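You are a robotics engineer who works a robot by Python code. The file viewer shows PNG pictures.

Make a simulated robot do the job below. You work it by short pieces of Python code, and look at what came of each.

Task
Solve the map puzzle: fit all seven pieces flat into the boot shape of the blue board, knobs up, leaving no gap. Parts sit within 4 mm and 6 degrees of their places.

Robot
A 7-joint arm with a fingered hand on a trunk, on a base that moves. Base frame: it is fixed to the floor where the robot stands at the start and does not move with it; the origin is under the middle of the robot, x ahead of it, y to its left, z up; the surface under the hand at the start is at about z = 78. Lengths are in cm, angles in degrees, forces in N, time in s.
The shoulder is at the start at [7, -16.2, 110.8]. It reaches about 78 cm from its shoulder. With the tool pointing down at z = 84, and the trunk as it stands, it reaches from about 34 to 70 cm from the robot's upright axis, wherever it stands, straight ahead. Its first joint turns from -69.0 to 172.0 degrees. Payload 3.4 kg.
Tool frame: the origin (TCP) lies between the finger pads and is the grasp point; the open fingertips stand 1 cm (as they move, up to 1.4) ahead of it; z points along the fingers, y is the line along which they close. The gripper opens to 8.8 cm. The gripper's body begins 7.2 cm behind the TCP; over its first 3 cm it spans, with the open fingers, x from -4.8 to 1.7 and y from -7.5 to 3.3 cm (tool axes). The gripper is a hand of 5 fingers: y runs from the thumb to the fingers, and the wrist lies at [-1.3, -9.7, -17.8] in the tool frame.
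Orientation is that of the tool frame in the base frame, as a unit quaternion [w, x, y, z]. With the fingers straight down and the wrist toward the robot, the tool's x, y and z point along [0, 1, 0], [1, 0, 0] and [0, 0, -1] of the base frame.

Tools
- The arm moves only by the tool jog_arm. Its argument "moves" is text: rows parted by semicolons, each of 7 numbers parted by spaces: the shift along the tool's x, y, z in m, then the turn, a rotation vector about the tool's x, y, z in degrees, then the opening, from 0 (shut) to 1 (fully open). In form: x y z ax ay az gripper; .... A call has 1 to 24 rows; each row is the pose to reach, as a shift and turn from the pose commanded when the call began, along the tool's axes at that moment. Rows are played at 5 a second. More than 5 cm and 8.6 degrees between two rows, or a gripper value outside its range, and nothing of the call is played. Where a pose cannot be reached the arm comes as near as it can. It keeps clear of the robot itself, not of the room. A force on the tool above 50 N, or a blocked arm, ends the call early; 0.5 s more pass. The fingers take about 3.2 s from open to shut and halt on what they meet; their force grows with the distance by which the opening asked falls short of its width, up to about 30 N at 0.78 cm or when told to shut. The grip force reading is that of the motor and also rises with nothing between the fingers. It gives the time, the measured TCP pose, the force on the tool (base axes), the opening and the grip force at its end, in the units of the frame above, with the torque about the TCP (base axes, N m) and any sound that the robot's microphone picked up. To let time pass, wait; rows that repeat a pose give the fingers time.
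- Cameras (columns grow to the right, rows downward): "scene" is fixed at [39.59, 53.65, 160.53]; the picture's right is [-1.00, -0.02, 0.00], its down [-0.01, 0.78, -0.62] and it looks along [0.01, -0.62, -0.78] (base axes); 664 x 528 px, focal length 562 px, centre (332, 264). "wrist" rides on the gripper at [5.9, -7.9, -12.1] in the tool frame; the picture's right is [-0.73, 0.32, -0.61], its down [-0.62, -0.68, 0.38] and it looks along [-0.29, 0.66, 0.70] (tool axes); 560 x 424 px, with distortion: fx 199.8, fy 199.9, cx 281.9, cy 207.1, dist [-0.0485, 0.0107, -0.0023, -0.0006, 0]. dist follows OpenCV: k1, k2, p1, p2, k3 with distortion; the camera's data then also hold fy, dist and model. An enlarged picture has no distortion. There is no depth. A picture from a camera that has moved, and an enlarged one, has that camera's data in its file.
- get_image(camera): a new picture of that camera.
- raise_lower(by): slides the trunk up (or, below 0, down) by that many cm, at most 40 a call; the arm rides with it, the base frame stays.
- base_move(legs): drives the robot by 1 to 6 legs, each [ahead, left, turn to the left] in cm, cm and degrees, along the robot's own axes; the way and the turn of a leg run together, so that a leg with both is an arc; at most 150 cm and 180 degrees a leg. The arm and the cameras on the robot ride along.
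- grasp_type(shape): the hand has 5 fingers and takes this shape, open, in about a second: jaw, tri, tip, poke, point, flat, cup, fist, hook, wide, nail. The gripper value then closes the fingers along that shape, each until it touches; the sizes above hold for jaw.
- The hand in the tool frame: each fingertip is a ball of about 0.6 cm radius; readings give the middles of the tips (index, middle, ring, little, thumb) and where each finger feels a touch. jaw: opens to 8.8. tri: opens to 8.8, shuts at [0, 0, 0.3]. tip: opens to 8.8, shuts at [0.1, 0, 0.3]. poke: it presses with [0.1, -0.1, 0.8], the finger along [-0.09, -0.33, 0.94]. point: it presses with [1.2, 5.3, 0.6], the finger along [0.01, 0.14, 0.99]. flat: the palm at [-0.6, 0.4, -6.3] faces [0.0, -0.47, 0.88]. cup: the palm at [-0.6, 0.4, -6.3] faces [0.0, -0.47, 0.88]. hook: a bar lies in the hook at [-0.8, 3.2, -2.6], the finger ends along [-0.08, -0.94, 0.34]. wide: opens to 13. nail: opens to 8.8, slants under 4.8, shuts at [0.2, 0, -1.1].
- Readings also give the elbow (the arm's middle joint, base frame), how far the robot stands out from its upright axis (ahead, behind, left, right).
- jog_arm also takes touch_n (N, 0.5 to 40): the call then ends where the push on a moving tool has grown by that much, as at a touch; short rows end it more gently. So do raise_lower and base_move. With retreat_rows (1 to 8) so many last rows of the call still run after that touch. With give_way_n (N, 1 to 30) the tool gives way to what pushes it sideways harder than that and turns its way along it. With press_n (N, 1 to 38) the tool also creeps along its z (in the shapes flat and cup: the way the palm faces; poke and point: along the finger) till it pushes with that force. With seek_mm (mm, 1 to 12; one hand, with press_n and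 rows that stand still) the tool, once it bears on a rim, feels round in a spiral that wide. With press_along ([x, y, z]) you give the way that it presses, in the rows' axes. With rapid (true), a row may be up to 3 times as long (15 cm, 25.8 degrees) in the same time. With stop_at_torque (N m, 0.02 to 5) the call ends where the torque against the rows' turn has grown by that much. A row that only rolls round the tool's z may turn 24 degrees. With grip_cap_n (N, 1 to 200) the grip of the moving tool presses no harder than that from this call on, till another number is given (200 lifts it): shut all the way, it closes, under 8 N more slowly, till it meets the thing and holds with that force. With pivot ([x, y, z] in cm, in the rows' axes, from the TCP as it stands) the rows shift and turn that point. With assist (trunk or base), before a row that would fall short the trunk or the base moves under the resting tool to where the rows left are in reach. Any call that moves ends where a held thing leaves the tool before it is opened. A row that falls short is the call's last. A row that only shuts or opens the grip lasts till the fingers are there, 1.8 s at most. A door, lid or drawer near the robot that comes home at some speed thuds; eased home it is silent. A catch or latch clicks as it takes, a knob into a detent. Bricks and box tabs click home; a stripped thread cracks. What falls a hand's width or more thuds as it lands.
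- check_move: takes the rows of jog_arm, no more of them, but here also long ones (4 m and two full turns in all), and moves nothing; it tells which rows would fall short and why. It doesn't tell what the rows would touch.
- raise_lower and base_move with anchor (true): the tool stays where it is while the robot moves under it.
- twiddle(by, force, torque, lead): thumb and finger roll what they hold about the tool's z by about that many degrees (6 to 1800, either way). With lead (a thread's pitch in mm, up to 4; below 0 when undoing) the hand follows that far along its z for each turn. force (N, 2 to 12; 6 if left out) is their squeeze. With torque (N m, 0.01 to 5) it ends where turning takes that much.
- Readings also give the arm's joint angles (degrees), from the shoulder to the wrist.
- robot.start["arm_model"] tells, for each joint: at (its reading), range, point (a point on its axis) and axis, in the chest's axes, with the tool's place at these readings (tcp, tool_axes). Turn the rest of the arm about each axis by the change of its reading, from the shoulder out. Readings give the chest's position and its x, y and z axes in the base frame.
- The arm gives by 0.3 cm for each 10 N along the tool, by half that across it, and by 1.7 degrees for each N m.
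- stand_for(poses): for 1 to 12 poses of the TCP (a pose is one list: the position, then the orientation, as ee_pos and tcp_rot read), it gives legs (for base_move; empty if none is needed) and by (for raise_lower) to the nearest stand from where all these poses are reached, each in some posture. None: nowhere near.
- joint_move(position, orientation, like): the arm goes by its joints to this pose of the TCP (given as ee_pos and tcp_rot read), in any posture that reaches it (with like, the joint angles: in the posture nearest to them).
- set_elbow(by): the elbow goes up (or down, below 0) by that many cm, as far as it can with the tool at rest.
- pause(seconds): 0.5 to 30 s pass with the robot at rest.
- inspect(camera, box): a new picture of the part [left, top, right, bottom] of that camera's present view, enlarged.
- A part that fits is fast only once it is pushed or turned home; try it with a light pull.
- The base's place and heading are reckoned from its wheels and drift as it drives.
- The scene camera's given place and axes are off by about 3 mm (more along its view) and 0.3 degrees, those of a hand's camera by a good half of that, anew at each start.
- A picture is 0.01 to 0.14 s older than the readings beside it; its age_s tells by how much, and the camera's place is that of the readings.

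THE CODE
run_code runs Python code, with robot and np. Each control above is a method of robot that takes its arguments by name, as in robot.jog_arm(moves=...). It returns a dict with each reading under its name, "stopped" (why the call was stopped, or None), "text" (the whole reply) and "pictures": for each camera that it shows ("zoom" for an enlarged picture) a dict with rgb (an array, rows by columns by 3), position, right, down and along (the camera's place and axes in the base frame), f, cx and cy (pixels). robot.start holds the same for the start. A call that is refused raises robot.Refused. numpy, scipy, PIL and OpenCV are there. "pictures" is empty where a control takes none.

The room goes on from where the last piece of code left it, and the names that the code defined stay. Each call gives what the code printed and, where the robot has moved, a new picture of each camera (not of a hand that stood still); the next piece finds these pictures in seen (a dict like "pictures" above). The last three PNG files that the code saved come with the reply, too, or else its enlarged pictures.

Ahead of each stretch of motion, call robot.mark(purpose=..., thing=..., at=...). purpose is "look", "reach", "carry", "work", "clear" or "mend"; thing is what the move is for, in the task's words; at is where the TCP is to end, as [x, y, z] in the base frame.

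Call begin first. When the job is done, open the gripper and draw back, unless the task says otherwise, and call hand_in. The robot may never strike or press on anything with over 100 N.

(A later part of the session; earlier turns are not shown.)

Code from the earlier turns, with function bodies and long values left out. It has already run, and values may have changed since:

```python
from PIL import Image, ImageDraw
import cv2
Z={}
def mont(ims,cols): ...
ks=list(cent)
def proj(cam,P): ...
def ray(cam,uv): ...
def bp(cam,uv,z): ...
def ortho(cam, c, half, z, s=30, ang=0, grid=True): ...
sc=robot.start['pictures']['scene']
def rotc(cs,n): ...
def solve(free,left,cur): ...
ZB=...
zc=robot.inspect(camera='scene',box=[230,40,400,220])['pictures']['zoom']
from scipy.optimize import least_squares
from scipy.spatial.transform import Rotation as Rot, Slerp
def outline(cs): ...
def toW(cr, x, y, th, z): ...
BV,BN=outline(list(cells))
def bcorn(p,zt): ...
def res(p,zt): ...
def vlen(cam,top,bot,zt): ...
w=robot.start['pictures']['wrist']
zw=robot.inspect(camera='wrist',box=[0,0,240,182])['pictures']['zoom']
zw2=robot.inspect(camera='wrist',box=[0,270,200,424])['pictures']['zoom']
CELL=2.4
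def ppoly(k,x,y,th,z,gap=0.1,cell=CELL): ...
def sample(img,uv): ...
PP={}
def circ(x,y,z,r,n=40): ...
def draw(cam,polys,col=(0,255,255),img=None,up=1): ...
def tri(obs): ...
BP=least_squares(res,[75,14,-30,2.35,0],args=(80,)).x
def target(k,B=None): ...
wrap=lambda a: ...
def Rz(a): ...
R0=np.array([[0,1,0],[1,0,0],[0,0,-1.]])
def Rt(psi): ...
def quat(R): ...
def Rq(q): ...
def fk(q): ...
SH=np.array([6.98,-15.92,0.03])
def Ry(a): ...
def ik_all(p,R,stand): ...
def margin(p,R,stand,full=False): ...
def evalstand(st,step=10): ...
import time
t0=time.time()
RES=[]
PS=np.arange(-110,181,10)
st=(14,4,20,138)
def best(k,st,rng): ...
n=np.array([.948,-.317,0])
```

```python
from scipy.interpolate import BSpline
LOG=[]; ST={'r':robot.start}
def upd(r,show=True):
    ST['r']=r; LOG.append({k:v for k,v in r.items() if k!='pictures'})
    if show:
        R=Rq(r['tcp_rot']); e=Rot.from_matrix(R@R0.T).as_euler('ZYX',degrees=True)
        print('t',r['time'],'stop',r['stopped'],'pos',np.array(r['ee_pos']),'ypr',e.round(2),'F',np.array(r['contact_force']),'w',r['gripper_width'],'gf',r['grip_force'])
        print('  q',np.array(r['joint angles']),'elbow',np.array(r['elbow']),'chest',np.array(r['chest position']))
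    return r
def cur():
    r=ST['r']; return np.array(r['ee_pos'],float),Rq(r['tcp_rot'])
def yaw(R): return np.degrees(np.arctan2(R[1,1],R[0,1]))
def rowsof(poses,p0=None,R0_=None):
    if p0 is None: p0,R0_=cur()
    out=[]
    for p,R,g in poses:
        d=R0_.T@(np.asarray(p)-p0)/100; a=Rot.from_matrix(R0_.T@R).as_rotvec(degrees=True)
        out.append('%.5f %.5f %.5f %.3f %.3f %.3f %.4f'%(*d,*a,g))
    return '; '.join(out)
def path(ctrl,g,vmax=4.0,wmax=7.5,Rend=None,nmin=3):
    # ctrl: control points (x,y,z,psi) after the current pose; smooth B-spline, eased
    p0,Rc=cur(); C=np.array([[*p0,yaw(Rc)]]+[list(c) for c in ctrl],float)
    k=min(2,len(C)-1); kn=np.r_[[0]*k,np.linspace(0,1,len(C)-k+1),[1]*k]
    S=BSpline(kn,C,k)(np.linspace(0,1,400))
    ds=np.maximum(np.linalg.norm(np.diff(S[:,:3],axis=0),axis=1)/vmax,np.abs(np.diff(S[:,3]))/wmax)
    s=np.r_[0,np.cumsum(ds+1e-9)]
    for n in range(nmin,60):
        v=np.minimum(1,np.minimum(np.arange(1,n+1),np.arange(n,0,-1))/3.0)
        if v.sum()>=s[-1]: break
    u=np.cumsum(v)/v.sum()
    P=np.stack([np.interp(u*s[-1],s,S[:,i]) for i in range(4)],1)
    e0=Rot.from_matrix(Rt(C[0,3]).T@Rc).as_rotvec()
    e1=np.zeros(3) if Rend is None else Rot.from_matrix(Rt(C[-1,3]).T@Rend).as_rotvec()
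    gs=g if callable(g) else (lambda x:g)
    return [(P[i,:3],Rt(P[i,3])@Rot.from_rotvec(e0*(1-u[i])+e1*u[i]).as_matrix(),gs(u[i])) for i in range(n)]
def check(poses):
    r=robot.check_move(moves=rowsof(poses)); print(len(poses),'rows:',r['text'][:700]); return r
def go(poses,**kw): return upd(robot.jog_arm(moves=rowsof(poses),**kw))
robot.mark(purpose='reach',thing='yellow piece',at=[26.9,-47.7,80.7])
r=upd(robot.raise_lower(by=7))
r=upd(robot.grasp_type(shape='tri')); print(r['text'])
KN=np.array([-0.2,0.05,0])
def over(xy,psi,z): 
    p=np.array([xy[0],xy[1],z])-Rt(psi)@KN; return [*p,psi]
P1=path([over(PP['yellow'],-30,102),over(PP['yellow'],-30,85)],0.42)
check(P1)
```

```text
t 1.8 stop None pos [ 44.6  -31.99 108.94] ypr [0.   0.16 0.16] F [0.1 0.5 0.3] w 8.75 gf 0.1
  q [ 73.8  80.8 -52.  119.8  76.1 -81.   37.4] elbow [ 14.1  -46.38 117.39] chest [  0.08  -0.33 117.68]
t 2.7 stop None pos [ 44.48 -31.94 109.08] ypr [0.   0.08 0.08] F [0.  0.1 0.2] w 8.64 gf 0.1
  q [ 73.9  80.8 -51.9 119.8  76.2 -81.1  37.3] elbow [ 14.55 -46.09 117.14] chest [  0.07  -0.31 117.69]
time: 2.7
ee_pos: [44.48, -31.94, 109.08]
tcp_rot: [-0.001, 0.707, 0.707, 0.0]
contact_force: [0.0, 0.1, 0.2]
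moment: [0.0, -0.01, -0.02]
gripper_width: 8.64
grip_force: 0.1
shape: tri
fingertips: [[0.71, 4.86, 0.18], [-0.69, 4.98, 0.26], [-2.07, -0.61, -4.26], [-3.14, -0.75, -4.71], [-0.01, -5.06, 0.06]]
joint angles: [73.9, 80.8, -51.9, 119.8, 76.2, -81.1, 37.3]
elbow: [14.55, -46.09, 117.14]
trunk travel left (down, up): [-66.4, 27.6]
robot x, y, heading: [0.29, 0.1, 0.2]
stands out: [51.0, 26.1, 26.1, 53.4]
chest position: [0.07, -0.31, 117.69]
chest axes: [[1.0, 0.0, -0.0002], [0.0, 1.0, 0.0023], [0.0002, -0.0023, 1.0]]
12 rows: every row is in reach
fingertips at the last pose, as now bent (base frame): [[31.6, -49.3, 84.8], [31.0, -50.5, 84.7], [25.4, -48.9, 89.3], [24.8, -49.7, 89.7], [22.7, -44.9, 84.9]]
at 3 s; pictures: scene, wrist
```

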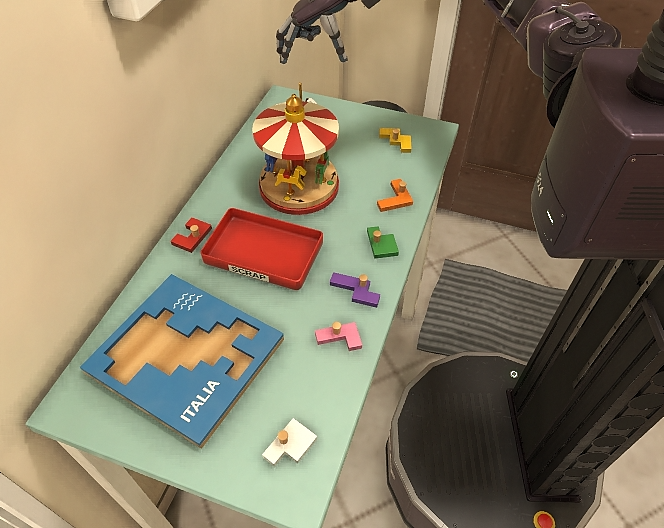

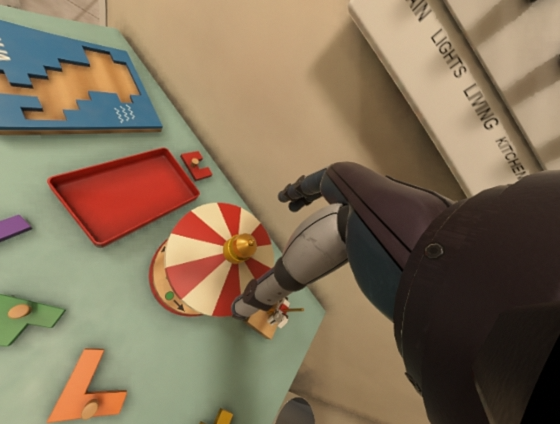

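```python
KN=np.array([0.0,0.05,0])
GAP=0.09; TH=1.2
def camRT(cam):
    R=np.stack([cam['right'],cam['down'],cam['along']],1); U,_,Vt=np.linalg.svd(R); return U@Vt,np.array(cam['position'],float)
def camadj(cam,d):
    R,t=camRT(cam); R2=R@Rot.from_rotvec(np.radians(d[3:6])).as_matrix(); c=dict(cam)
    c['position']=t+R@d[:3]; c['right'],c['down'],c['along']=R2.T; return c
def camxf(cam,R,t):
    c=dict(cam); c['position']=R@cam['position']+t
    for a in('right','down','along'): c[a]=R@cam[a]
    return c
def model(k):
    if k=='board':
        V=toW(BV*CELL,0,0,0,0); sg=-1
    else:
        V=ppoly(k,0,0,0,0,GAP); sg=1
    E=[]
    for i in range(len(V)):
        A,B=V[i],V[(i+1)%len(V)]; d=(B-A)/np.linalg.norm(B-A)
        E.append((A,B,sg*np.array([-d[1],d[0],0])))   # normal out of the material
    return V,E
MOD={k:model(k) for k in ks+['board']}
HUE={'yellow':(36,56,.62),'orange':(10,30,.58),'green':(85,140,.36),'purple':(255,325,.25),'pink':(325,372,.22),'white':(15,60,0),'red':(345,375,.55),'board':(180,225,.2)}
def iscol(k,rgb):
    rgb=np.asarray(rgb,np.float32); hsv=cv2.cvtColor(rgb.reshape(-1,1,3)/255,cv2.COLOR_RGB2HSV).reshape(rgb.shape)
    h0,h1,s0=HUE[k]; ok=((hsv[...,0]-h0)%360<=h1-h0)&(hsv[...,1]>=s0)&(hsv[...,2]>.1)
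    if k=='white': ok&=(hsv[...,1]<.38)&(hsv[...,2]>.55)
    return ok
def edges(cam,k,R,t,rad_cm=.15,step=.35,bottom=True,ming=2.0):
    V,E=MOD[k]; H,Wd=cam['rgb'].shape[:2]; out=[]
    img=cv2.GaussianBlur(cam['rgb'].astype(np.float32),(0,0),.6)
    co=R.T@(cam['position']-t); poly=V[:,:2].astype(np.float32)
    for A,B,nn in E:
        front=(co-A)@nn>0
        for dz in ([0,-TH] if front and bottom and k!='board' else [0]):
            A_=A+[0,0,dz];B_=B+[0,0,dz]; L=np.linalg.norm(B-A); d=(B-A)/L
            for s in np.linspace(.35,L-.35,max(2,int((L-.7)/step)+1)):
                M=A_+d*s
                if k!='board':
                    hs=np.linspace(0,2.1,8); Q=M+(co-M)*((hs-M[2])/(co[2]-M[2]))[:,None]
                    if np.linalg.norm(Q[:,:2],axis=1).min()<1.0: continue
                    if dz and cv2.pointPolygonTest(poly,(float(Q[0,0]),float(Q[0,1])),True)>-.2: continue
                    if dz and any(cv2.pointPolygonTest(poly,tuple(map(float,(M+(Q[0]-M)*a)[:2])),False)>0 for a in(.25,.5,.75)): continue
                Wp=np.array([M,M+d*.12,M+[0,0,-(.8 if k=='board' else TH)]])@R.T+t
                dep=(Wp[0]-cam['position'])@cam['along']
                if dep<2: continue
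                u,u2,u3=proj(cam,Wp); tv=u2-u; nv=np.array([-tv[1],tv[0]])/np.linalg.norm(tv)
                if nv@(proj(cam,Wp[0]+R@nn*.1)-u)<0: nv=-nv
                rad=max(2.5,rad_cm*cam['f']/dep)
                if front:
                    sw=abs(nv@(u3-u))
                    if sw<4: continue
                    rad=min(rad,max(2,sw*.5))
                if min(u[0],u[1],Wd-u[0],H-u[1])<rad+5: continue
                o=np.arange(-rad-4,rad+4.01,.5)
                G=(u+o[:,None,None]*nv+np.linspace(-1,1,7)[None,:,None]*tv-.5).astype(np.float32)
                pr=cv2.remap(img,G[...,0],G[...,1],cv2.INTER_LINEAR).mean(1)
                g=np.linalg.norm(np.gradient(pr,.5,axis=0),axis=1); ok=iscol(k,pr)
                c=[i for i in range(8,len(o)-8) if g[i]>=g[i-1] and g[i]>g[i+1] and g[i]>ming and ok[i-6] and (ok[i+5] if (front and not dz and k!='board') else (not ok[i+7] or front and not dz))]
                if not c: continue
                i=max(c,key=lambda i:g[i])
                j=np.arange(i-4,i+5); ww=np.maximum(g[j]-.5*g[i],0); oo=(ww*o[j]).sum()/ww.sum()
                uv=u+oo*nv; Rc,_=camRT(cam); r_=Rc.T@ray(cam,uv)[0]
                out.append(np.r_[A_,B_,r_/np.linalg.norm(r_),uv,(2 if dz else 1 if front else 0),min(cam['f'],dep*50)*(.5 if dz else .7 if front else 1),nn])
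    return np.array(out).reshape(-1,16)
def eres(O,Rc,tc,R,t,ex=(0,0,0,0)):
    off=O[:,13:16]*np.array(ex[:3])[O[:,11].astype(int)][:,None]; off[:,2]+=(O[:,11]==2)*ex[3]
    A=((O[:,:3]+off)@R.T+t-tc)@Rc; B=((O[:,3:6]+off)@R.T+t-tc)@Rc
    n=np.cross(A,B); n/=np.linalg.norm(n,axis=1)[:,None]
    return (n*O[:,6:9]).sum(1)*O[:,12]
def RT6(p): return Rot.from_euler('ZYX',p[3:6],degrees=True).as_matrix(),np.array(p[:3],float)
def fit(cams,k,p,sig=(9,9,1e-3,90,1e-2,1e-2),rads=(.4,.2,.1),ex=(0,0,0,0),**kw):
    p=np.array(p,float); p0=p.copy(); sig=np.array(sig,float)
    for rad in rads:
        Os=[edges(c,k,*RT6(p),rad_cm=rad,**kw) for c in cams]; CR=[camRT(c) for c in cams]
        def f(x):
            e=np.concatenate([eres(O,*cr,*RT6(x),ex) for O,cr in zip(Os,CR)]); fs=max(.7,rad*7)
            return np.r_[np.sign(e)*fs*np.sqrt(np.log1p((e/fs)**2)),(x-p0)/sig]
        s=least_squares(f,p,x_scale=np.minimum(sig,[.1,.1,.1,1,1,1])); p=s.x
    e=s.fun[:-6]
    return p,Os,(len(e),round(float(np.sqrt(np.mean(e**2))),2) if len(e) else None)
def coarse(cam,k,p,rng=1.2,dth=(0,)):
    m=iscol(k,cam['rgb']).astype(np.float32); V,E=MOD[k]; bestv=(-1e9,None)
    for a in dth:
        p2=np.array(p,float); p2[3]+=a; R,t=RT6(p2); co=R.T@(cam['position']-t); I=[];O=[]
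        for A,B,nn in E:
            dz=np.array([0,0,-(.8 if k=='board' else TH)])*((co-A)@nn>0)
            for s in np.linspace(.1,.9,int(np.linalg.norm(B-A)*2)):
                for w_ in(.12,.35): I.append(A+(B-A)*s+dz-nn*w_);O.append(A+(B-A)*s+dz+nn*w_)
        g=np.arange(-rng,rng+.01,.1); D=np.stack([*np.meshgrid(g,g),0*np.meshgrid(g,g)[0]],-1).reshape(-1,1,3)
        def sm(X):
            uv=(proj(cam,np.array(X)@R.T+t+D)-.5).astype(np.float32); return cv2.remap(m,uv[...,0],uv[...,1],cv2.INTER_LINEAR).sum(1)
        v=sm(I)-sm(O); i=np.argmax(v)
        if v[i]>bestv[0]: p2[:3]+=D[v>=v[i]-.5,0].mean(0); bestv=(v[i],p2)
    return bestv[1]
def wpoly(k,p,dz=0): R,t=RT6(p); return (MOD[k][0]+[0,0,dz])@R.T+t
def show(cam,items):
    im=draw(cam,[wpoly(k,p) for k,p,O in items])
    for k,p,O in items:
        if O is not None:
            for o in O: cv2.circle(im,(int(o[9]),int(o[10])),1,[(255,0,255),(255,255,0),(255,255,255)][int(o[11])],-1)
    return im
def zoomon(name,cam,P,pad=12):
    uv=proj(cam,P); H,Wd=cam['rgb'].shape[:2]
    a=np.maximum(uv.min(0)-pad,0); b=np.minimum(uv.max(0)+pad,[Wd,H])
    c=(a+b)/2; h=np.maximum((b-a)/2,[Wd/12,H/12]); c=np.clip(c,h,np.array([Wd,H])-h)
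    return robot.inspect(camera=name,box=[int(x) for x in(*(c-h),*(c+h))])['pictures']['zoom']
OBJ={k:np.array([*PP[k][:2],79.2,PP[k][2],0,0]) for k in ks}; OBJ['board']=np.array([*BP[:2],80,BP[2],0,0])
VIEWS=[]  # (kind, viewid, cam, obj, O)
for k in ks:
    p,Os,q=fit([Z[k]],k,OBJ[k],rads=(.15,.1)); print(k,p[:4],q); OBJ[k]=p; VIEWS.append(('scene','s',Z[k],k,Os[0]))
p,Os,q=fit(ZB[:2],'board',OBJ['board'],rads=(.15,.1)); print(p[:4],q); OBJ['board']=p
for c,O in zip(ZB,Os): VIEWS.append(('scene','s',c,'board',O))
OBJS={k:v.copy() for k,v in OBJ.items()}
w1=seen['wrist']; ims=[]
W1={k:zoomon('wrist',w1,wpoly(k,OBJ[k])) for k in('board','red','green','orange','purple')}
for vid,k,c in [('w1',k,c) for k,c in W1.items()]+[('w0','board',zw),('w0','red',zw),('w0','orange',zw2),('w0','green',zw2)]:
    p,Os,q=fit([c],k,coarse(c,k,OBJ[k]),sig=(9,9,.5,90,.5,.5),rads=(.25,.15,.1)); print(vid,k,p-OBJ[k],q)
    VIEWS.append(('wrist',vid,c,k,Os[0])); ims.append(show(c,[(k,p,Os[0])]))
Image.fromarray(mont(ims,3)).save('a.png')
```

```text
yellow [ 26.898 -47.742  79.2    -1.96 ] (62, 0.44)
orange [ 26.452 -30.918  79.2    17.981] (95, 0.42)
green [ 32.111 -17.252  79.2    10.033] (66, 0.39)
purple [ 34.965  -6.735  79.2   -15.414] (77, 0.44)
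pink [39.574  3.321 79.2   14.366] (73, 0.37)
white [ 47.203  22.222  79.2   -36.666] (78, 0.52)
red [ 66.908 -18.085  79.2   -25.22 ] (94, 0.37)
[ 77.027  10.109  80.    -30.047] (232, 0.3)
w1 board [ 0.447  0.476  0.259  0.325 -0.026  0.184] (176, 0.09)
w1 red [ 0.574 -0.028  0.102  0.485 -0.259  0.068] (81, 0.23)
w1 green [ 0.533 -0.141 -0.056  0.282 -0.01   0.031] (19, 0.41)
w1 orange [ 0.68  -0.272  0.315  0.1   -0.007  0.186] (74, 0.4)
w1 purple [ 0.59  -0.177  0.133  0.386 -0.011  0.042] (12, 0.11)
w0 board [ 0.331  0.557 -0.018  0.333  0.052  0.096] (160, 0.07)
w0 red [ 0.488  0.04  -0.203  0.439 -0.07  -0.007] (85, 0.15)
w0 orange [ 0.553 -0.278 -0.043  0.262 -0.071  0.086] (56, 0.26)
w0 green [ 0.498 -0.141 -0.026  0.256 -0.001 -0.001] (13, 0.17)
at 3 s; pictures: a.png
```

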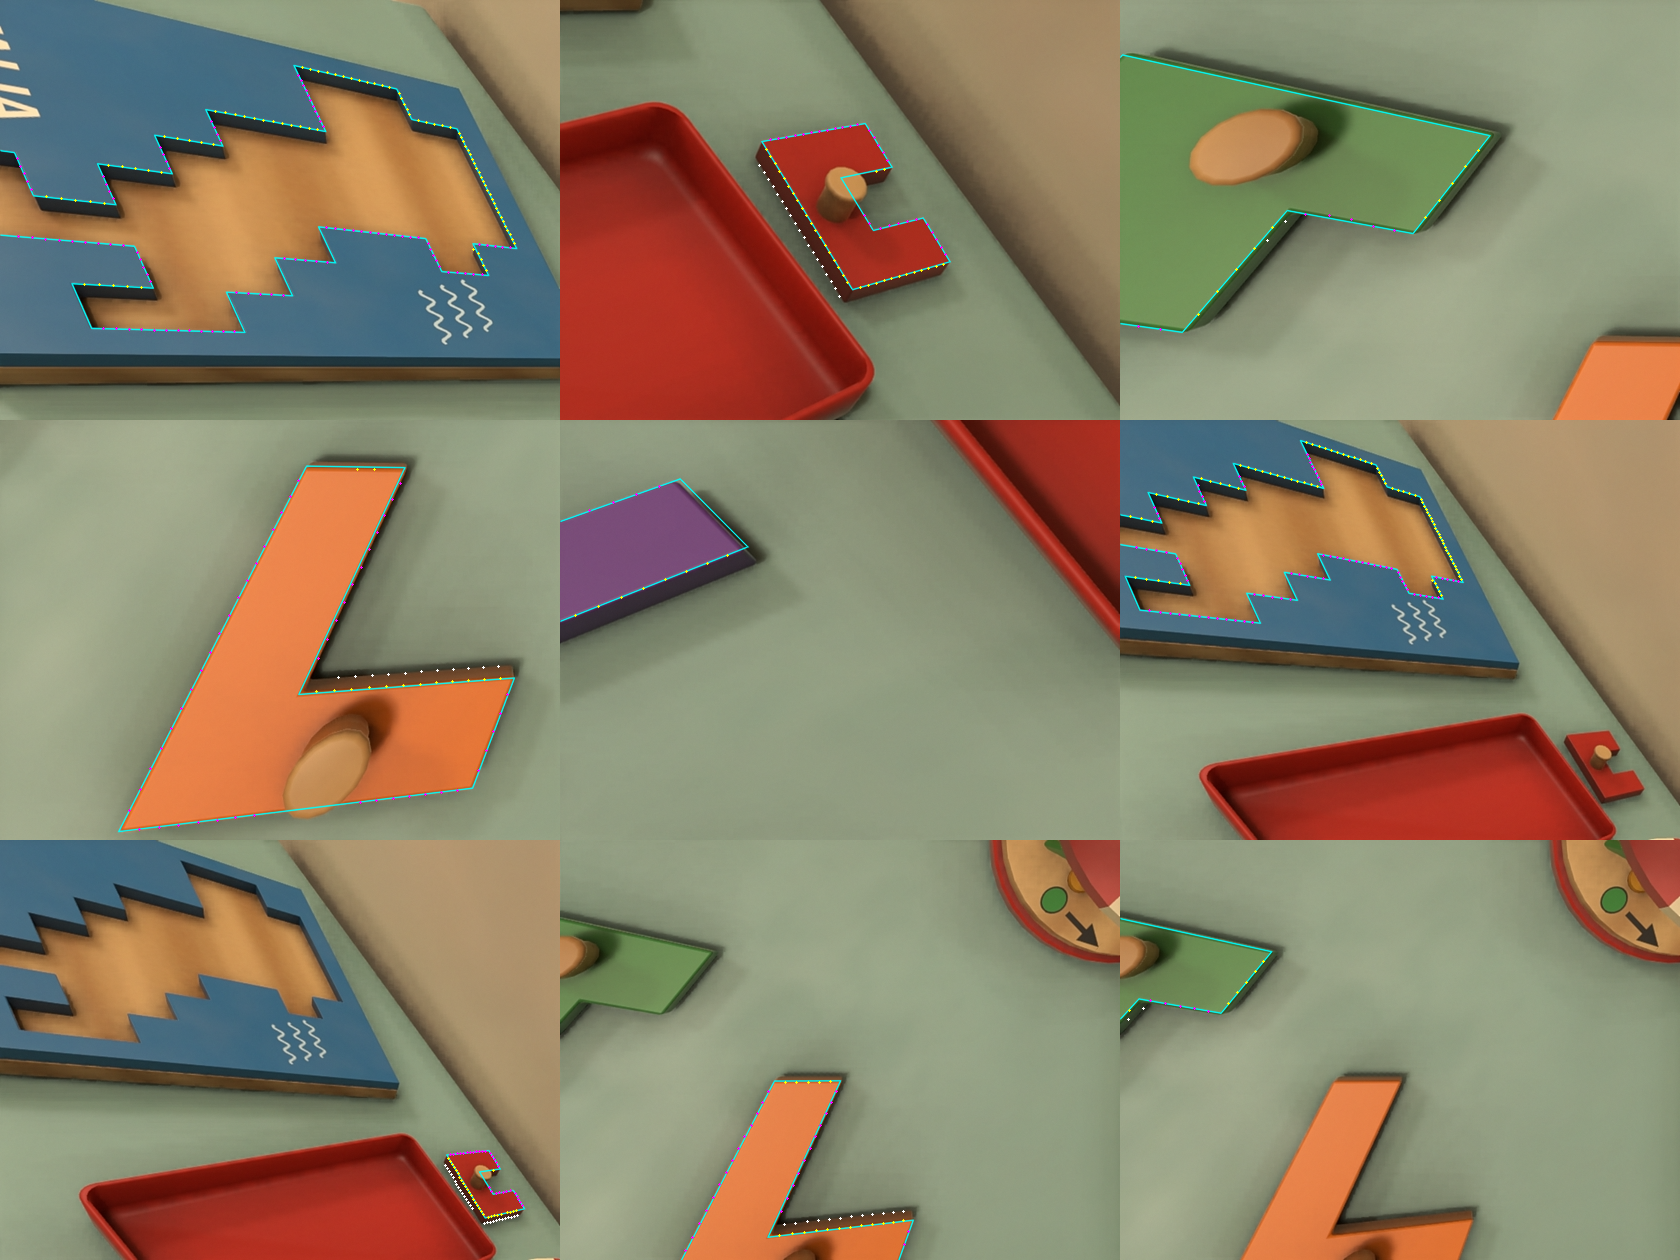

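```python
HUE['green']=(80,140,.3)
CAL={'scene':np.zeros(6),'wrist':np.zeros(6),'zt':78.,'ex':np.zeros(4),'exb':np.zeros(4),'bh':2.0,'base':np.zeros(3),'v':{}}
DRIVEN=set()
def bxf(b):  # frame before the drive -> frame after it
    R=Rz(b[2]); c=np.array([50,0,0.]); return R,c-R@c+np.array([b[0],b[1],0])
def bundle(verbose=True):
    vids=sorted({v[1] for v in VIEWS if v[0]=='wrist'}); names=ks+['board']
    x0=np.r_[CAL['scene'],CAL['wrist'],CAL['zt'],CAL['ex'],CAL['exb'][:2],CAL['bh'],CAL['base'],np.concatenate([OBJ[k][[0,1,3]] for k in names]),np.concatenate([CAL['v'].get(v,np.zeros(6)) for v in vids])]
    pose={}
    for v in vids:
        cs=[camRT(x[2]) for x in VIEWS if x[1]==v]; pose[v]=(Rot.from_matrix([c[0] for c in cs]).mean().as_matrix(),np.mean([c[1] for c in cs],0))
    pose['s']=camRT(sc)
    def un(x):
        o={k:np.array([x[23+3*i],x[24+3*i],x[12]+(x[19] if k=='board' else TH),x[25+3*i],0,0]) for i,k in enumerate(names)}
        return o,{v:x[47+6*i:53+6*i] for i,v in enumerate(vids)}
    def f(x):
        o,vv=un(x); e=[]; oo={k:RT6(p) for k,p in o.items()}; cp={}
        for v,(R,t) in pose.items():
            d=x[:6] if v=='s' else x[6:12]+vv[v]
            t=t+R@d[:3]; R=R@Rot.from_rotvec(np.radians(d[3:])).as_matrix()
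            if v!='s' and v not in DRIVEN: Rb,tb=bxf(x[20:23]); R=Rb@R; t=Rb@t+tb
            cp[v]=(R,t)
        for kind,v,cam,k,O in VIEWS:
            e.append(eres(O,*cp[v],*oo[k],[x[17],x[18],0,0] if k=='board' else x[13:17]))
        e=np.concatenate(e); e=np.sign(e)*.7*np.sqrt(np.log1p((e/.7)**2))
        ss=np.array([.3,.3,.5,.3,.3,.3])*(2 if DRIVEN else 1)
        return np.r_[e*1.2,x[:6]/ss,x[6:12]/[.17,.17,.25,.17,.17,.17],(x[12]-78)/.4,x[13:19]/.05,(x[19]-2)/.1,x[20:23]/(1 if DRIVEN else .001),x[47:]/np.tile([.06]*3+[.08]*3,len(vids))]
    s=least_squares(f,x0,x_scale=.1,max_nfev=30); x=s.x; o,vv=un(x); OBJ.update(o)
    CAL.update(scene=x[:6],wrist=x[6:12],zt=x[12],ex=x[13:17],exb=np.r_[x[17:19],0,0],bh=x[19],base=x[20:23],v=vv)
    if verbose:
        print({k:np.round(v,3) for k,v in CAL.items() if k!='v'},'rms',np.sqrt(np.mean(s.fun**2)).round(3))
        print({k:OBJ[k][:4].round(2).tolist() for k in names})
        print('views',{v:vv[v].round(2).tolist() for v in vids[-4:]})
bundle()
P1=path([over(OBJ['yellow'],-30,102),over(OBJ['yellow'],-30,85)],0.42)
r=go(P1); print(r['fingertips'])
```

```text
{'scene': array([-0.172,  0.524, -0.269,  0.373, -0.141, -0.24 ]), 'wrist': array([ 0.154,  0.094, -0.134, -0.024,  0.099, -0.043]), 'zt': np.float64(77.894), 'ex': array([0.043, 0.013, 0.008, 0.074]), 'exb': array([ 0.004, -0.035,  0.   ,  0.   ]), 'bh': np.float64(2.305), 'base': array([-0., -0., -0.])} rms 0.228
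{'yellow': [27.41, -48.57, 79.09, -2.04], 'orange': [26.9, -31.44, 79.09, 18.12], 'green': [32.54, -17.59, 79.09, 10.34], 'purple': [35.34, -6.96, 79.09, -15.27], 'pink': [39.95, 3.2, 79.09, 14.69], 'white': [47.49, 22.26, 79.09, -36.35], 'red': [67.51, -18.28, 79.09, -24.72], 'board': [77.34, 10.39, 80.2, -29.72]}
views {'w0': [0.08, -0.02, -0.05, 0.03, 0.06, 0.03], 'w1': [-0.06, 0.03, 0.04, -0.04, -0.04, -0.04]}
t 6.3 stop None pos [ 27.47 -48.42  84.81] ypr [-29.9   -0.06   0.1 ] F [-0.5 -0.4 -0.5] w 3.81 gf 0.0
  q [  75.4  112.1 -115.5  119.3   26.8  -33.1   76.9] elbow [ -2.6  -45.6  118.78] chest [ -0.    -0.23 117.69]
[[0.72, 2.39, 0.35], [-0.72, 2.37, 0.3], [-2.1, -0.61, -4.74], [-3.02, -0.76, -5.18], [0.03, -2.49, 0.17]]
at 6 s; pictures: scene, wrist
```

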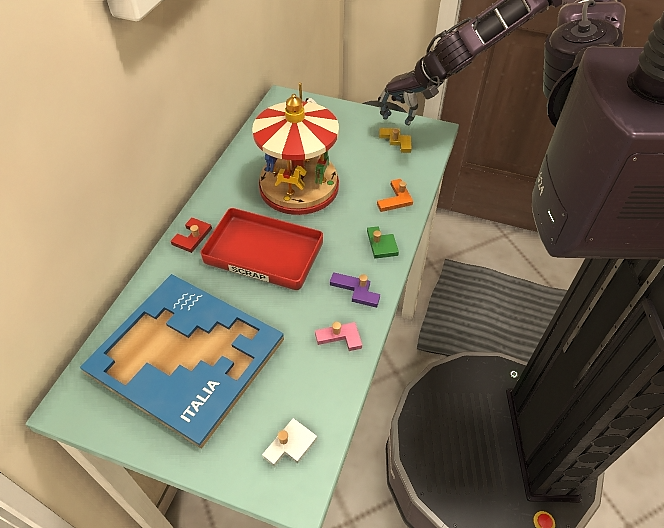

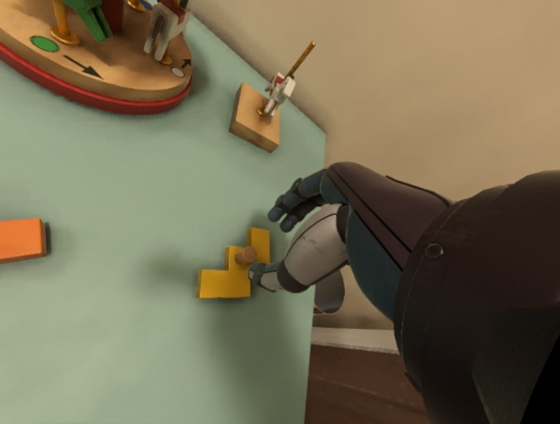

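```python
def wc(c): return camadj(c,CAL['wrist'])
def scn(c): return camadj(c,CAL['scene'])
def boxpts(k,p): return np.r_[wpoly(k,p),wpoly(k,p,-TH),[p[:3]+[0,0,2]]]
def look(k,vid,add=True,rng=1.0):
    c=zoomon('wrist',wc(seen['wrist']),boxpts(k,OBJ[k]),pad=18); cc=wc(c)
    p,Os,q=fit([cc],k,coarse(cc,k,OBJ[k],rng),sig=(9,9,.15,90,.2,.2),rads=(.25,.15,.1),ex=CAL['exb' if k=='board' else 'ex']); print(vid,k,p,p-OBJ[k],q)
    if add: VIEWS.append(('wrist',vid,c,k,Os[0]))
    return p,cc,Os[0]
def tipsW():
    p,R=cur(); return np.array(ST['r']['fingertips'])@R.T+p
def drawtips(im,cam):
    for t in tipsW()[[0,1,4]]:
        u=proj(cam,t); rr=.6*cam['f']/((t-cam['position'])@cam['along'])
        cv2.circle(im,(int(u[0]),int(u[1])),int(rr),(0,255,0),1,cv2.LINE_AA)
    return im
p,cc,O=look('yellow','w2')
Image.fromarray(drawtips(show(cc,[('yellow',p,O)]),cc)).resize((1120,840)).save('a.png')
p2,cc2,O2=look('orange','w2')
bundle()
zs_=robot.inspect(camera='scene',box=[341,75,451,163])['pictures']['zoom']
Image.fromarray(drawtips(show(scn(zs_),[('yellow',OBJ['yellow'],None)]),scn(zs_))).resize((1328,1056)).save('b.png')
```

```text
w2 yellow [ 27.442 -48.529  79.072  -2.092   0.061  -0.031] [ 0.036  0.04  -0.021 -0.051  0.061 -0.031] (50, 0.18)
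w2 orange [ 26.93  -31.483  79.082  17.981   0.005   0.001] [ 0.035 -0.04  -0.012 -0.14   0.005  0.001] (16, 0.12)
{'scene': array([-0.186,  0.496, -0.245,  0.357, -0.155, -0.256]), 'wrist': array([ 0.177,  0.091, -0.091, -0.009,  0.086, -0.034]), 'zt': np.float64(77.869), 'ex': array([0.042, 0.015, 0.01 , 0.077]), 'exb': array([ 0.003, -0.033,  0.   ,  0.   ]), 'bh': np.float64(2.312), 'base': array([-0., -0., -0.])} rms 0.229
{'yellow': [27.46, -48.57, 79.07, -2.08], 'orange': [26.94, -31.46, 79.07, 18.13], 'green': [32.58, -17.61, 79.07, 10.37], 'purple': [35.38, -6.98, 79.07, -15.23], 'pink': [39.98, 3.18, 79.07, 14.71], 'white': [47.52, 22.24, 79.07, -36.34], 'red': [67.56, -18.28, 79.07, -24.71], 'board': [77.37, 10.39, 80.18, -29.7]}
views {'w0': [0.07, -0.02, -0.03, 0.03, 0.06, 0.02], 'w1': [-0.07, 0.03, 0.05, -0.03, -0.04, -0.05], 'w2': [0.02, -0.0, -0.02, -0.0, -0.0, 0.02]}
at 6 s; pictures: a.png, b.png
```

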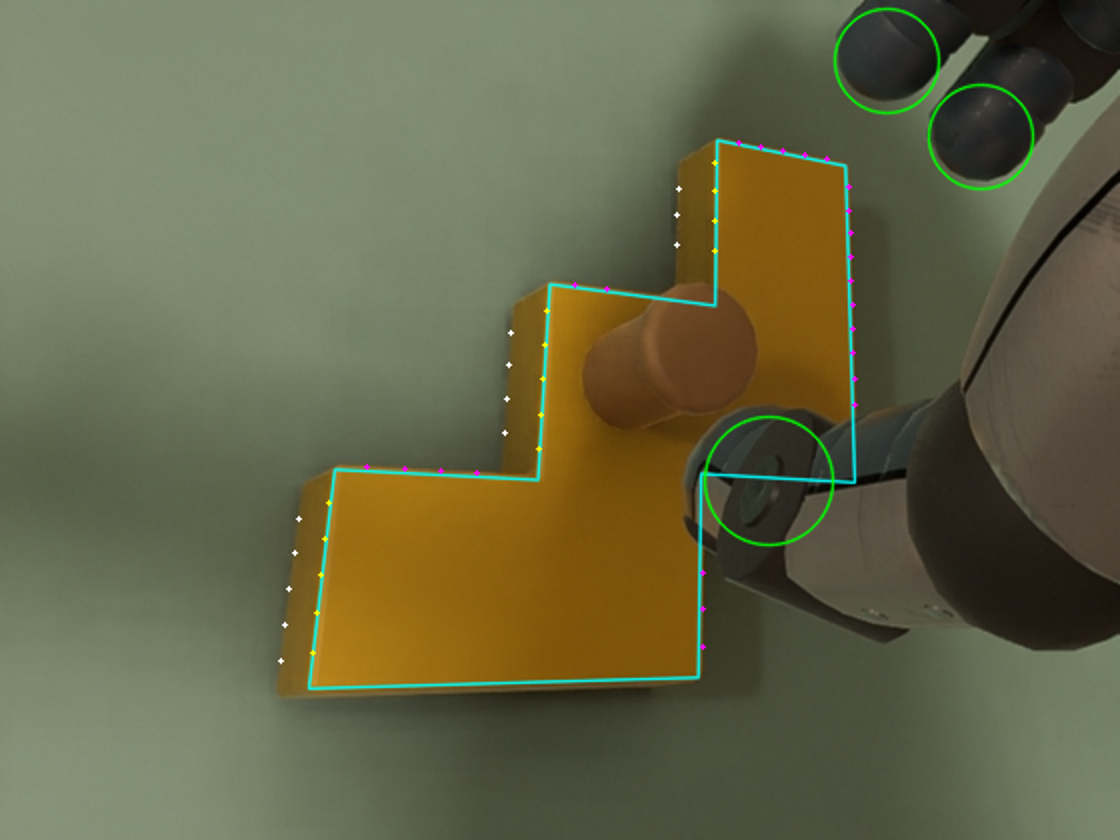

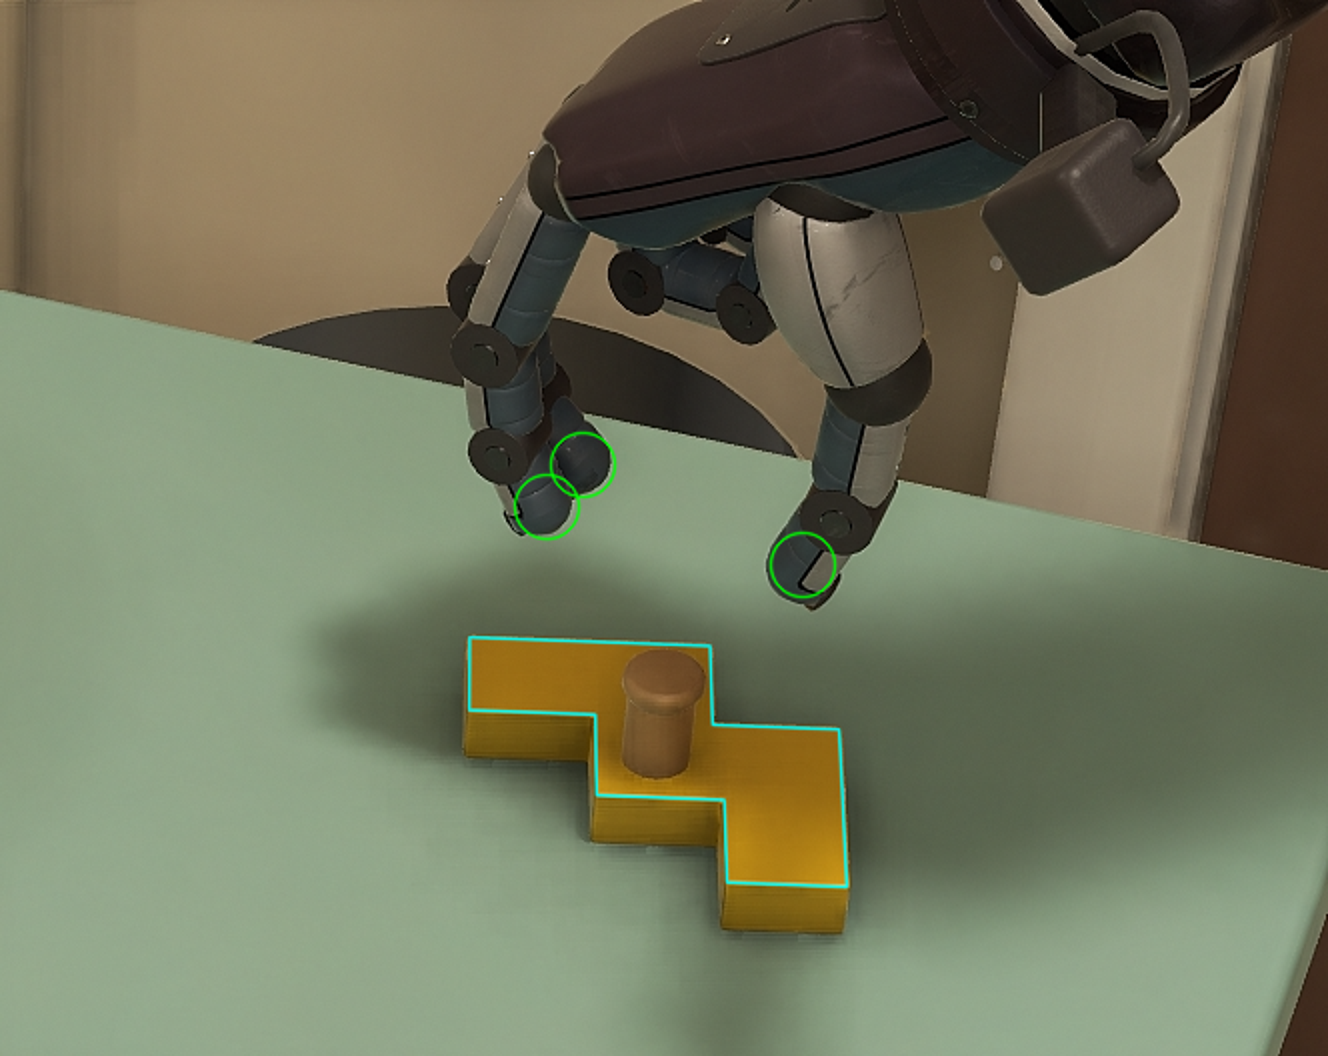

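```python
GH=1.4
def grasp(k,p,psi=None,cap=10):
    if psi is None: psi=yaw(cur()[1])
    P=path([over(p,psi,p[2]+GH)],0.28,vmax=2.2)
    P+=[P[-1],(P[-1][0],P[-1][1],0.0)]
    r=go(P,grip_cap_n=cap); print(np.array(r['fingertips'])[[0,1,4]].ravel()); 
    print({a:b for a,b in r.items() if a not in robot.start})
    return r
r=grasp('yellow',p)
def inhand(k,pw,sig=(1,1,.3,10,3,3),co=True,rads=(.25,.15,.1)):
    c=zoomon('wrist',wc(ST['r']['pictures']['wrist'] if 'wrist' in ST['r']['pictures'] else robot.get_image(camera='wrist')['pictures']['wrist']),boxpts(k,pw),pad=14); cc=wc(c)
    p,Os,q=fit([cc],k,coarse(cc,k,pw,.5,(-6,-3,0,3,6)) if co else pw,sig=sig,rads=rads,ex=CAL['ex'])
    t,R=cur(); Rp,tp=RT6(p); H=(R.T@Rp,R.T@(tp-t))
    print('inhand',k,p,q,'rel',H[1],Rot.from_matrix(R0@H[0]).as_euler('ZYX',degrees=True))
    return p,cc,Os[0],H
p3,cc,O,H=inhand('yellow',p)
Image.fromarray(drawtips(show(cc,[('yellow',p3,O)]),cc)).resize((1120,840)).save('a.png')
zs_=robot.inspect(camera='scene',box=[341,85,451,173])['pictures']['zoom']
Image.fromarray(drawtips(show(scn(zs_),[('yellow',OBJ['yellow'],None)]),scn(zs_))).resize((1328,1056)).save('b.png')
```

```text
t 9.3 stop None pos [ 27.44 -48.5   80.62] ypr [-29.9   -0.06   0.1 ] F [-0.1  0.2  0.6] w 0.6 gf 7.0
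  q [  82.5  107.3 -129.1  113.9   14.5  -30.6   88.3] elbow [ -0.12 -46.29 116.87] chest [ -0.    -0.23 117.69]
[ 0.66  0.48  0.35 -0.68  0.89  0.33  0.08 -1.03  0.22]
{'mean force': [0.05, -0.02, 0.12], 'touch': [[0.34, 0.27, 0.29], [-0.48, 0.61, 0.27], None, None, [-0.08, -0.51, 0.2]], "joints allow a turn about the tool's z of": [120.0, -130.0]}
inhand yellow [ 27.533 -48.718  79.222  -1.335  -0.155   0.935] (28, 0.44) rel [-0.145  0.188  1.398] [28.564 -0.058  0.875]
at 9 s; pictures: scene, wrist, a.png, b.png
```

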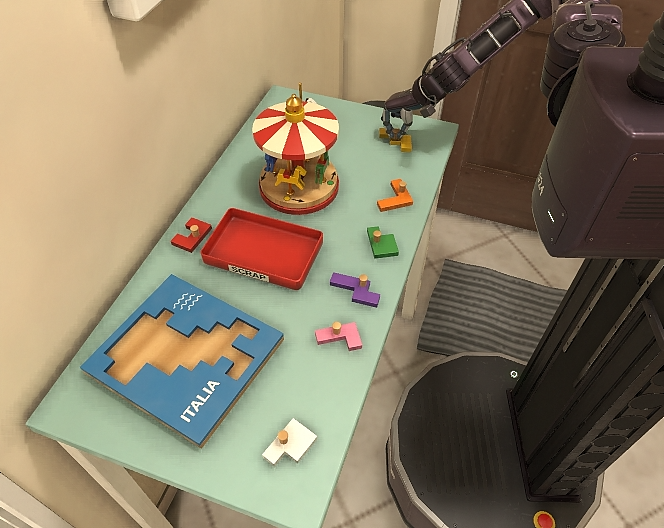

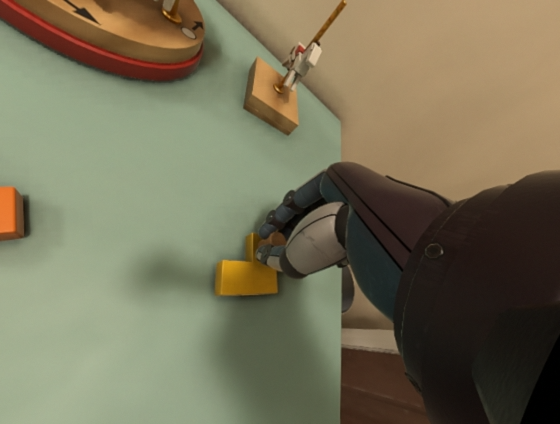

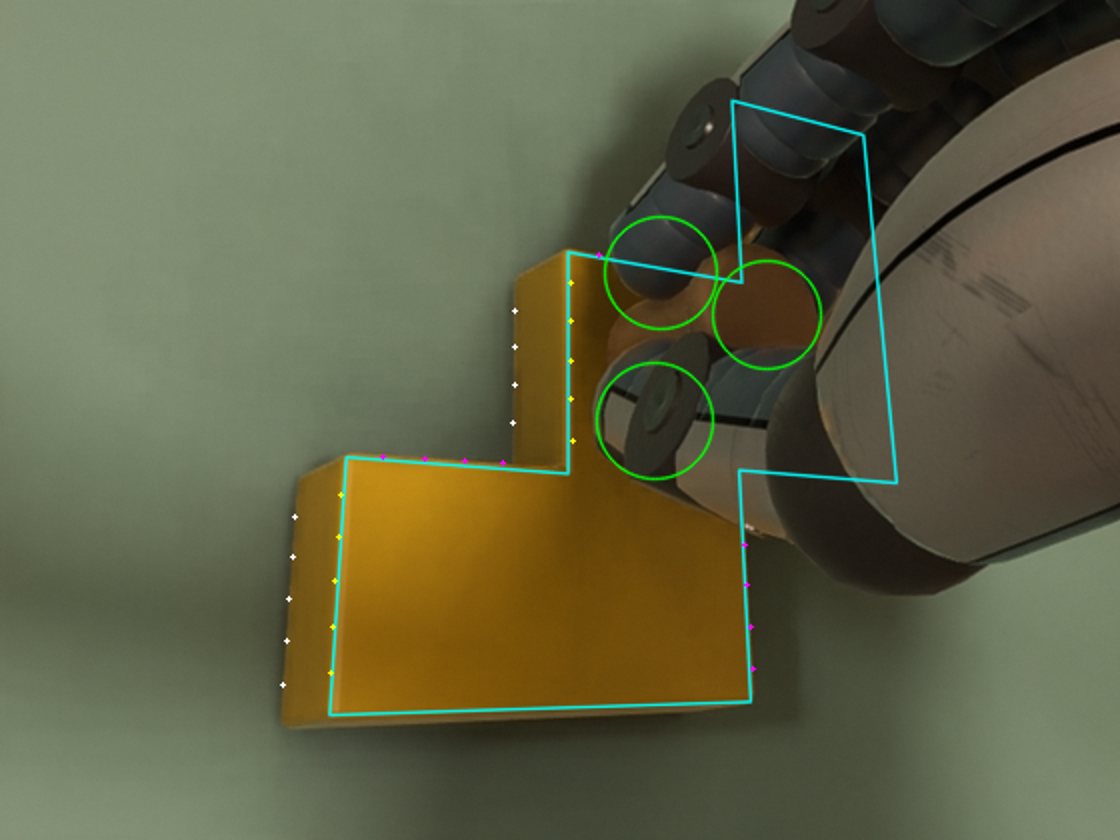

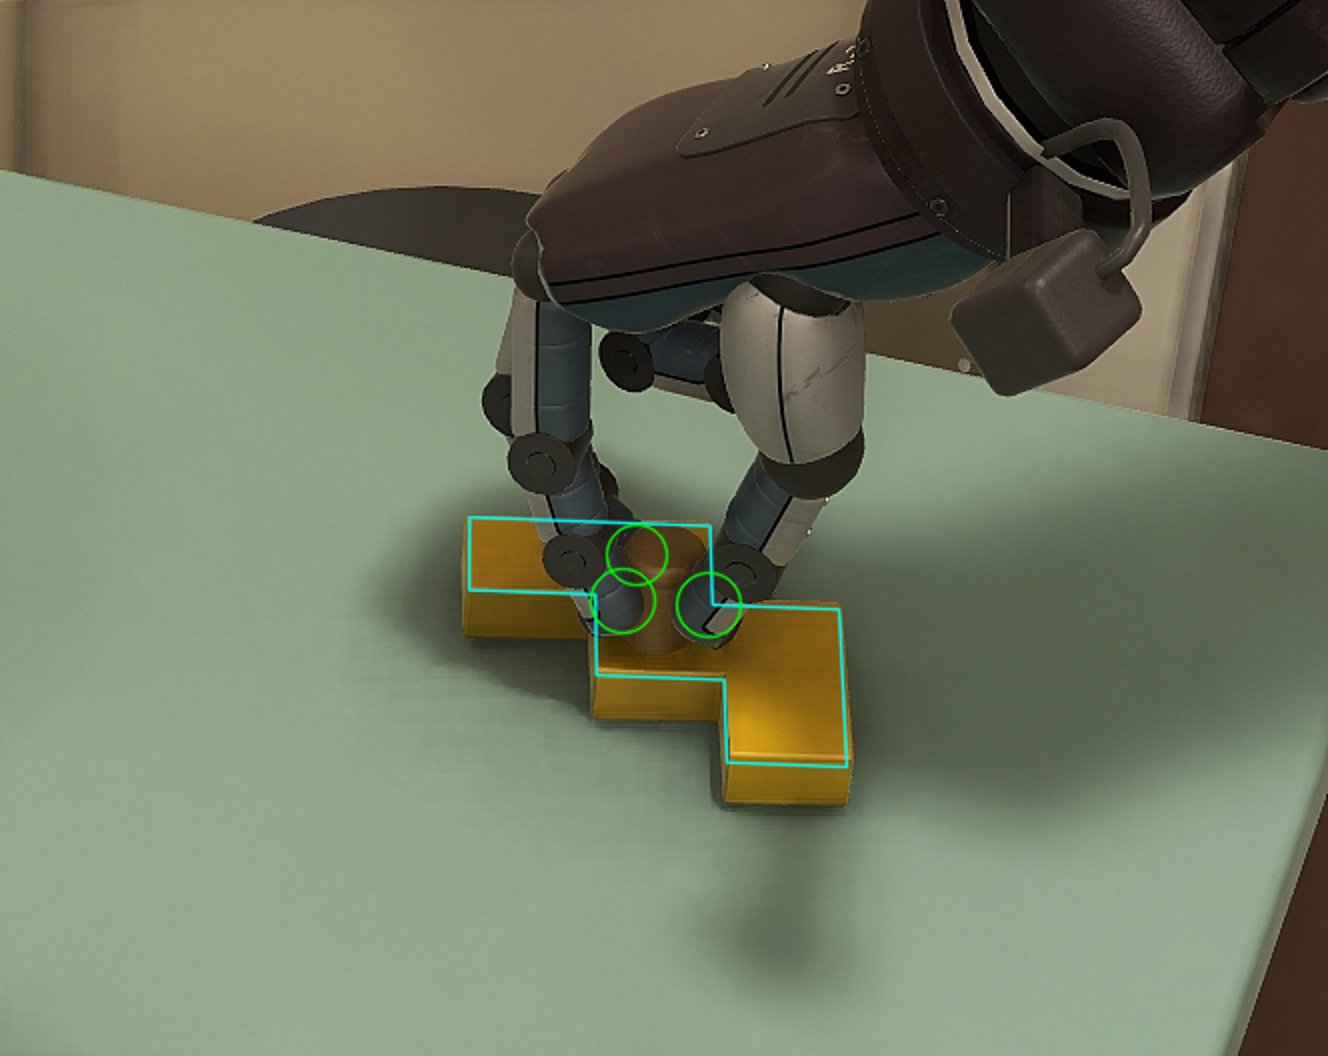

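```python
def tgt(k): B=OBJ['board']; return target(k,[B[0],B[1],B[3]])
def held(H):
    t,R=cur(); return np.r_[R@H[1]+t,Rot.from_matrix(R@H[0]).as_euler('ZYX',degrees=True)]
t_=tgt('yellow')
robot.mark(purpose='carry',thing='yellow piece',at=[float(t_[0]),float(t_[1]),81.9])
r=upd(robot.raise_lower(by=14.3)); print(np.array(r['fingertips'])[[0,1,4]].ravel(),r.get('touch'))
p3,cc,O,H=inhand('yellow',held(H))
cs=scn(zoomon('scene',scn(sc),boxpts('yellow',p3)))
p4,Os,q=fit([cc,cs],'yellow',p3,sig=(1,1,.3,10,3,3),rads=(.25,.15,.1),ex=CAL['ex']); print(p4,q)
Image.fromarray(show(cc,[('yellow',p3,O)])).resize((1120,840)).save('a.png')
Image.fromarray(show(cs,[('yellow',p4,Os[1])])).resize((1328,1056)).save('b.png')
STAND=np.array([15.5,6,22.])
pc=Rz(-22)@np.r_[t_[:2]-STAND[:2],0]; psi_pl=t_[2]-wrap(p4[3]-yaw(cur()[1])); print(pc,psi_pl)
P2=path([(27.5,-22,95,-5),(pc[0],pc[1],91,psi_pl-22)],0.0,vmax=3.5)
check(P2); print(np.array([p[0] for p in P2]).round(1).tolist())
```

```text
t 11.5 stop None pos [ 27.43 -48.5   94.96] ypr [-29.9   -0.06   0.1 ] F [ 0.5 -0.9 -1.2] w 0.55 gf 6.8
  q [  81.1  107.3 -127.9  114.1   14.5  -30.6   88.6] elbow [ -0.11 -46.58 131.2 ] chest [ -0.09  -0.33 131.81]
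[ 0.66  0.48  0.35 -0.68  0.89  0.33  0.08 -1.03  0.22] [[0.38, 0.34, 0.3], [-0.5, 0.68, 0.37], None, None, [-0.12, -0.58, 0.18]]
inhand yellow [ 27.441 -48.598  93.613  -0.438   0.114   5.722] (28, 0.3) rel [-0.082  0.057  1.346] [29.461  0.213  5.664]
[ 27.434 -48.823  93.239  -0.138  -0.13    3.271] (97, 0.45)
[ 38.784 -16.733   0.   ] 30.534102205755374
13 rows: every row is in reach
fingertips at the last pose, as now bent (base frame): [[39.2, -16.0, 90.6], [39.8, -17.3, 90.6], [38.7, -18.9, 96.4], [38.8, -19.9, 96.8], [37.8, -16.9, 90.7]]
[[27.4, -47.4, 95.0], [27.5, -45.2, 94.9], [27.6, -42.0, 94.9], [27.9, -38.8, 94.8], [28.3, -35.5, 94.7], [28.9, -32.3, 94.5], [29.7, -29.2, 94.2], [30.7, -26.1, 93.8], [32.1, -23.2, 93.3], [33.9, -20.6, 92.7], [36.1, -18.4, 91.9], [37.9, -17.2, 91.3], [38.8, -16.7, 91.0]]
at 11 s; pictures: scene, wrist, a.png, b.png
```

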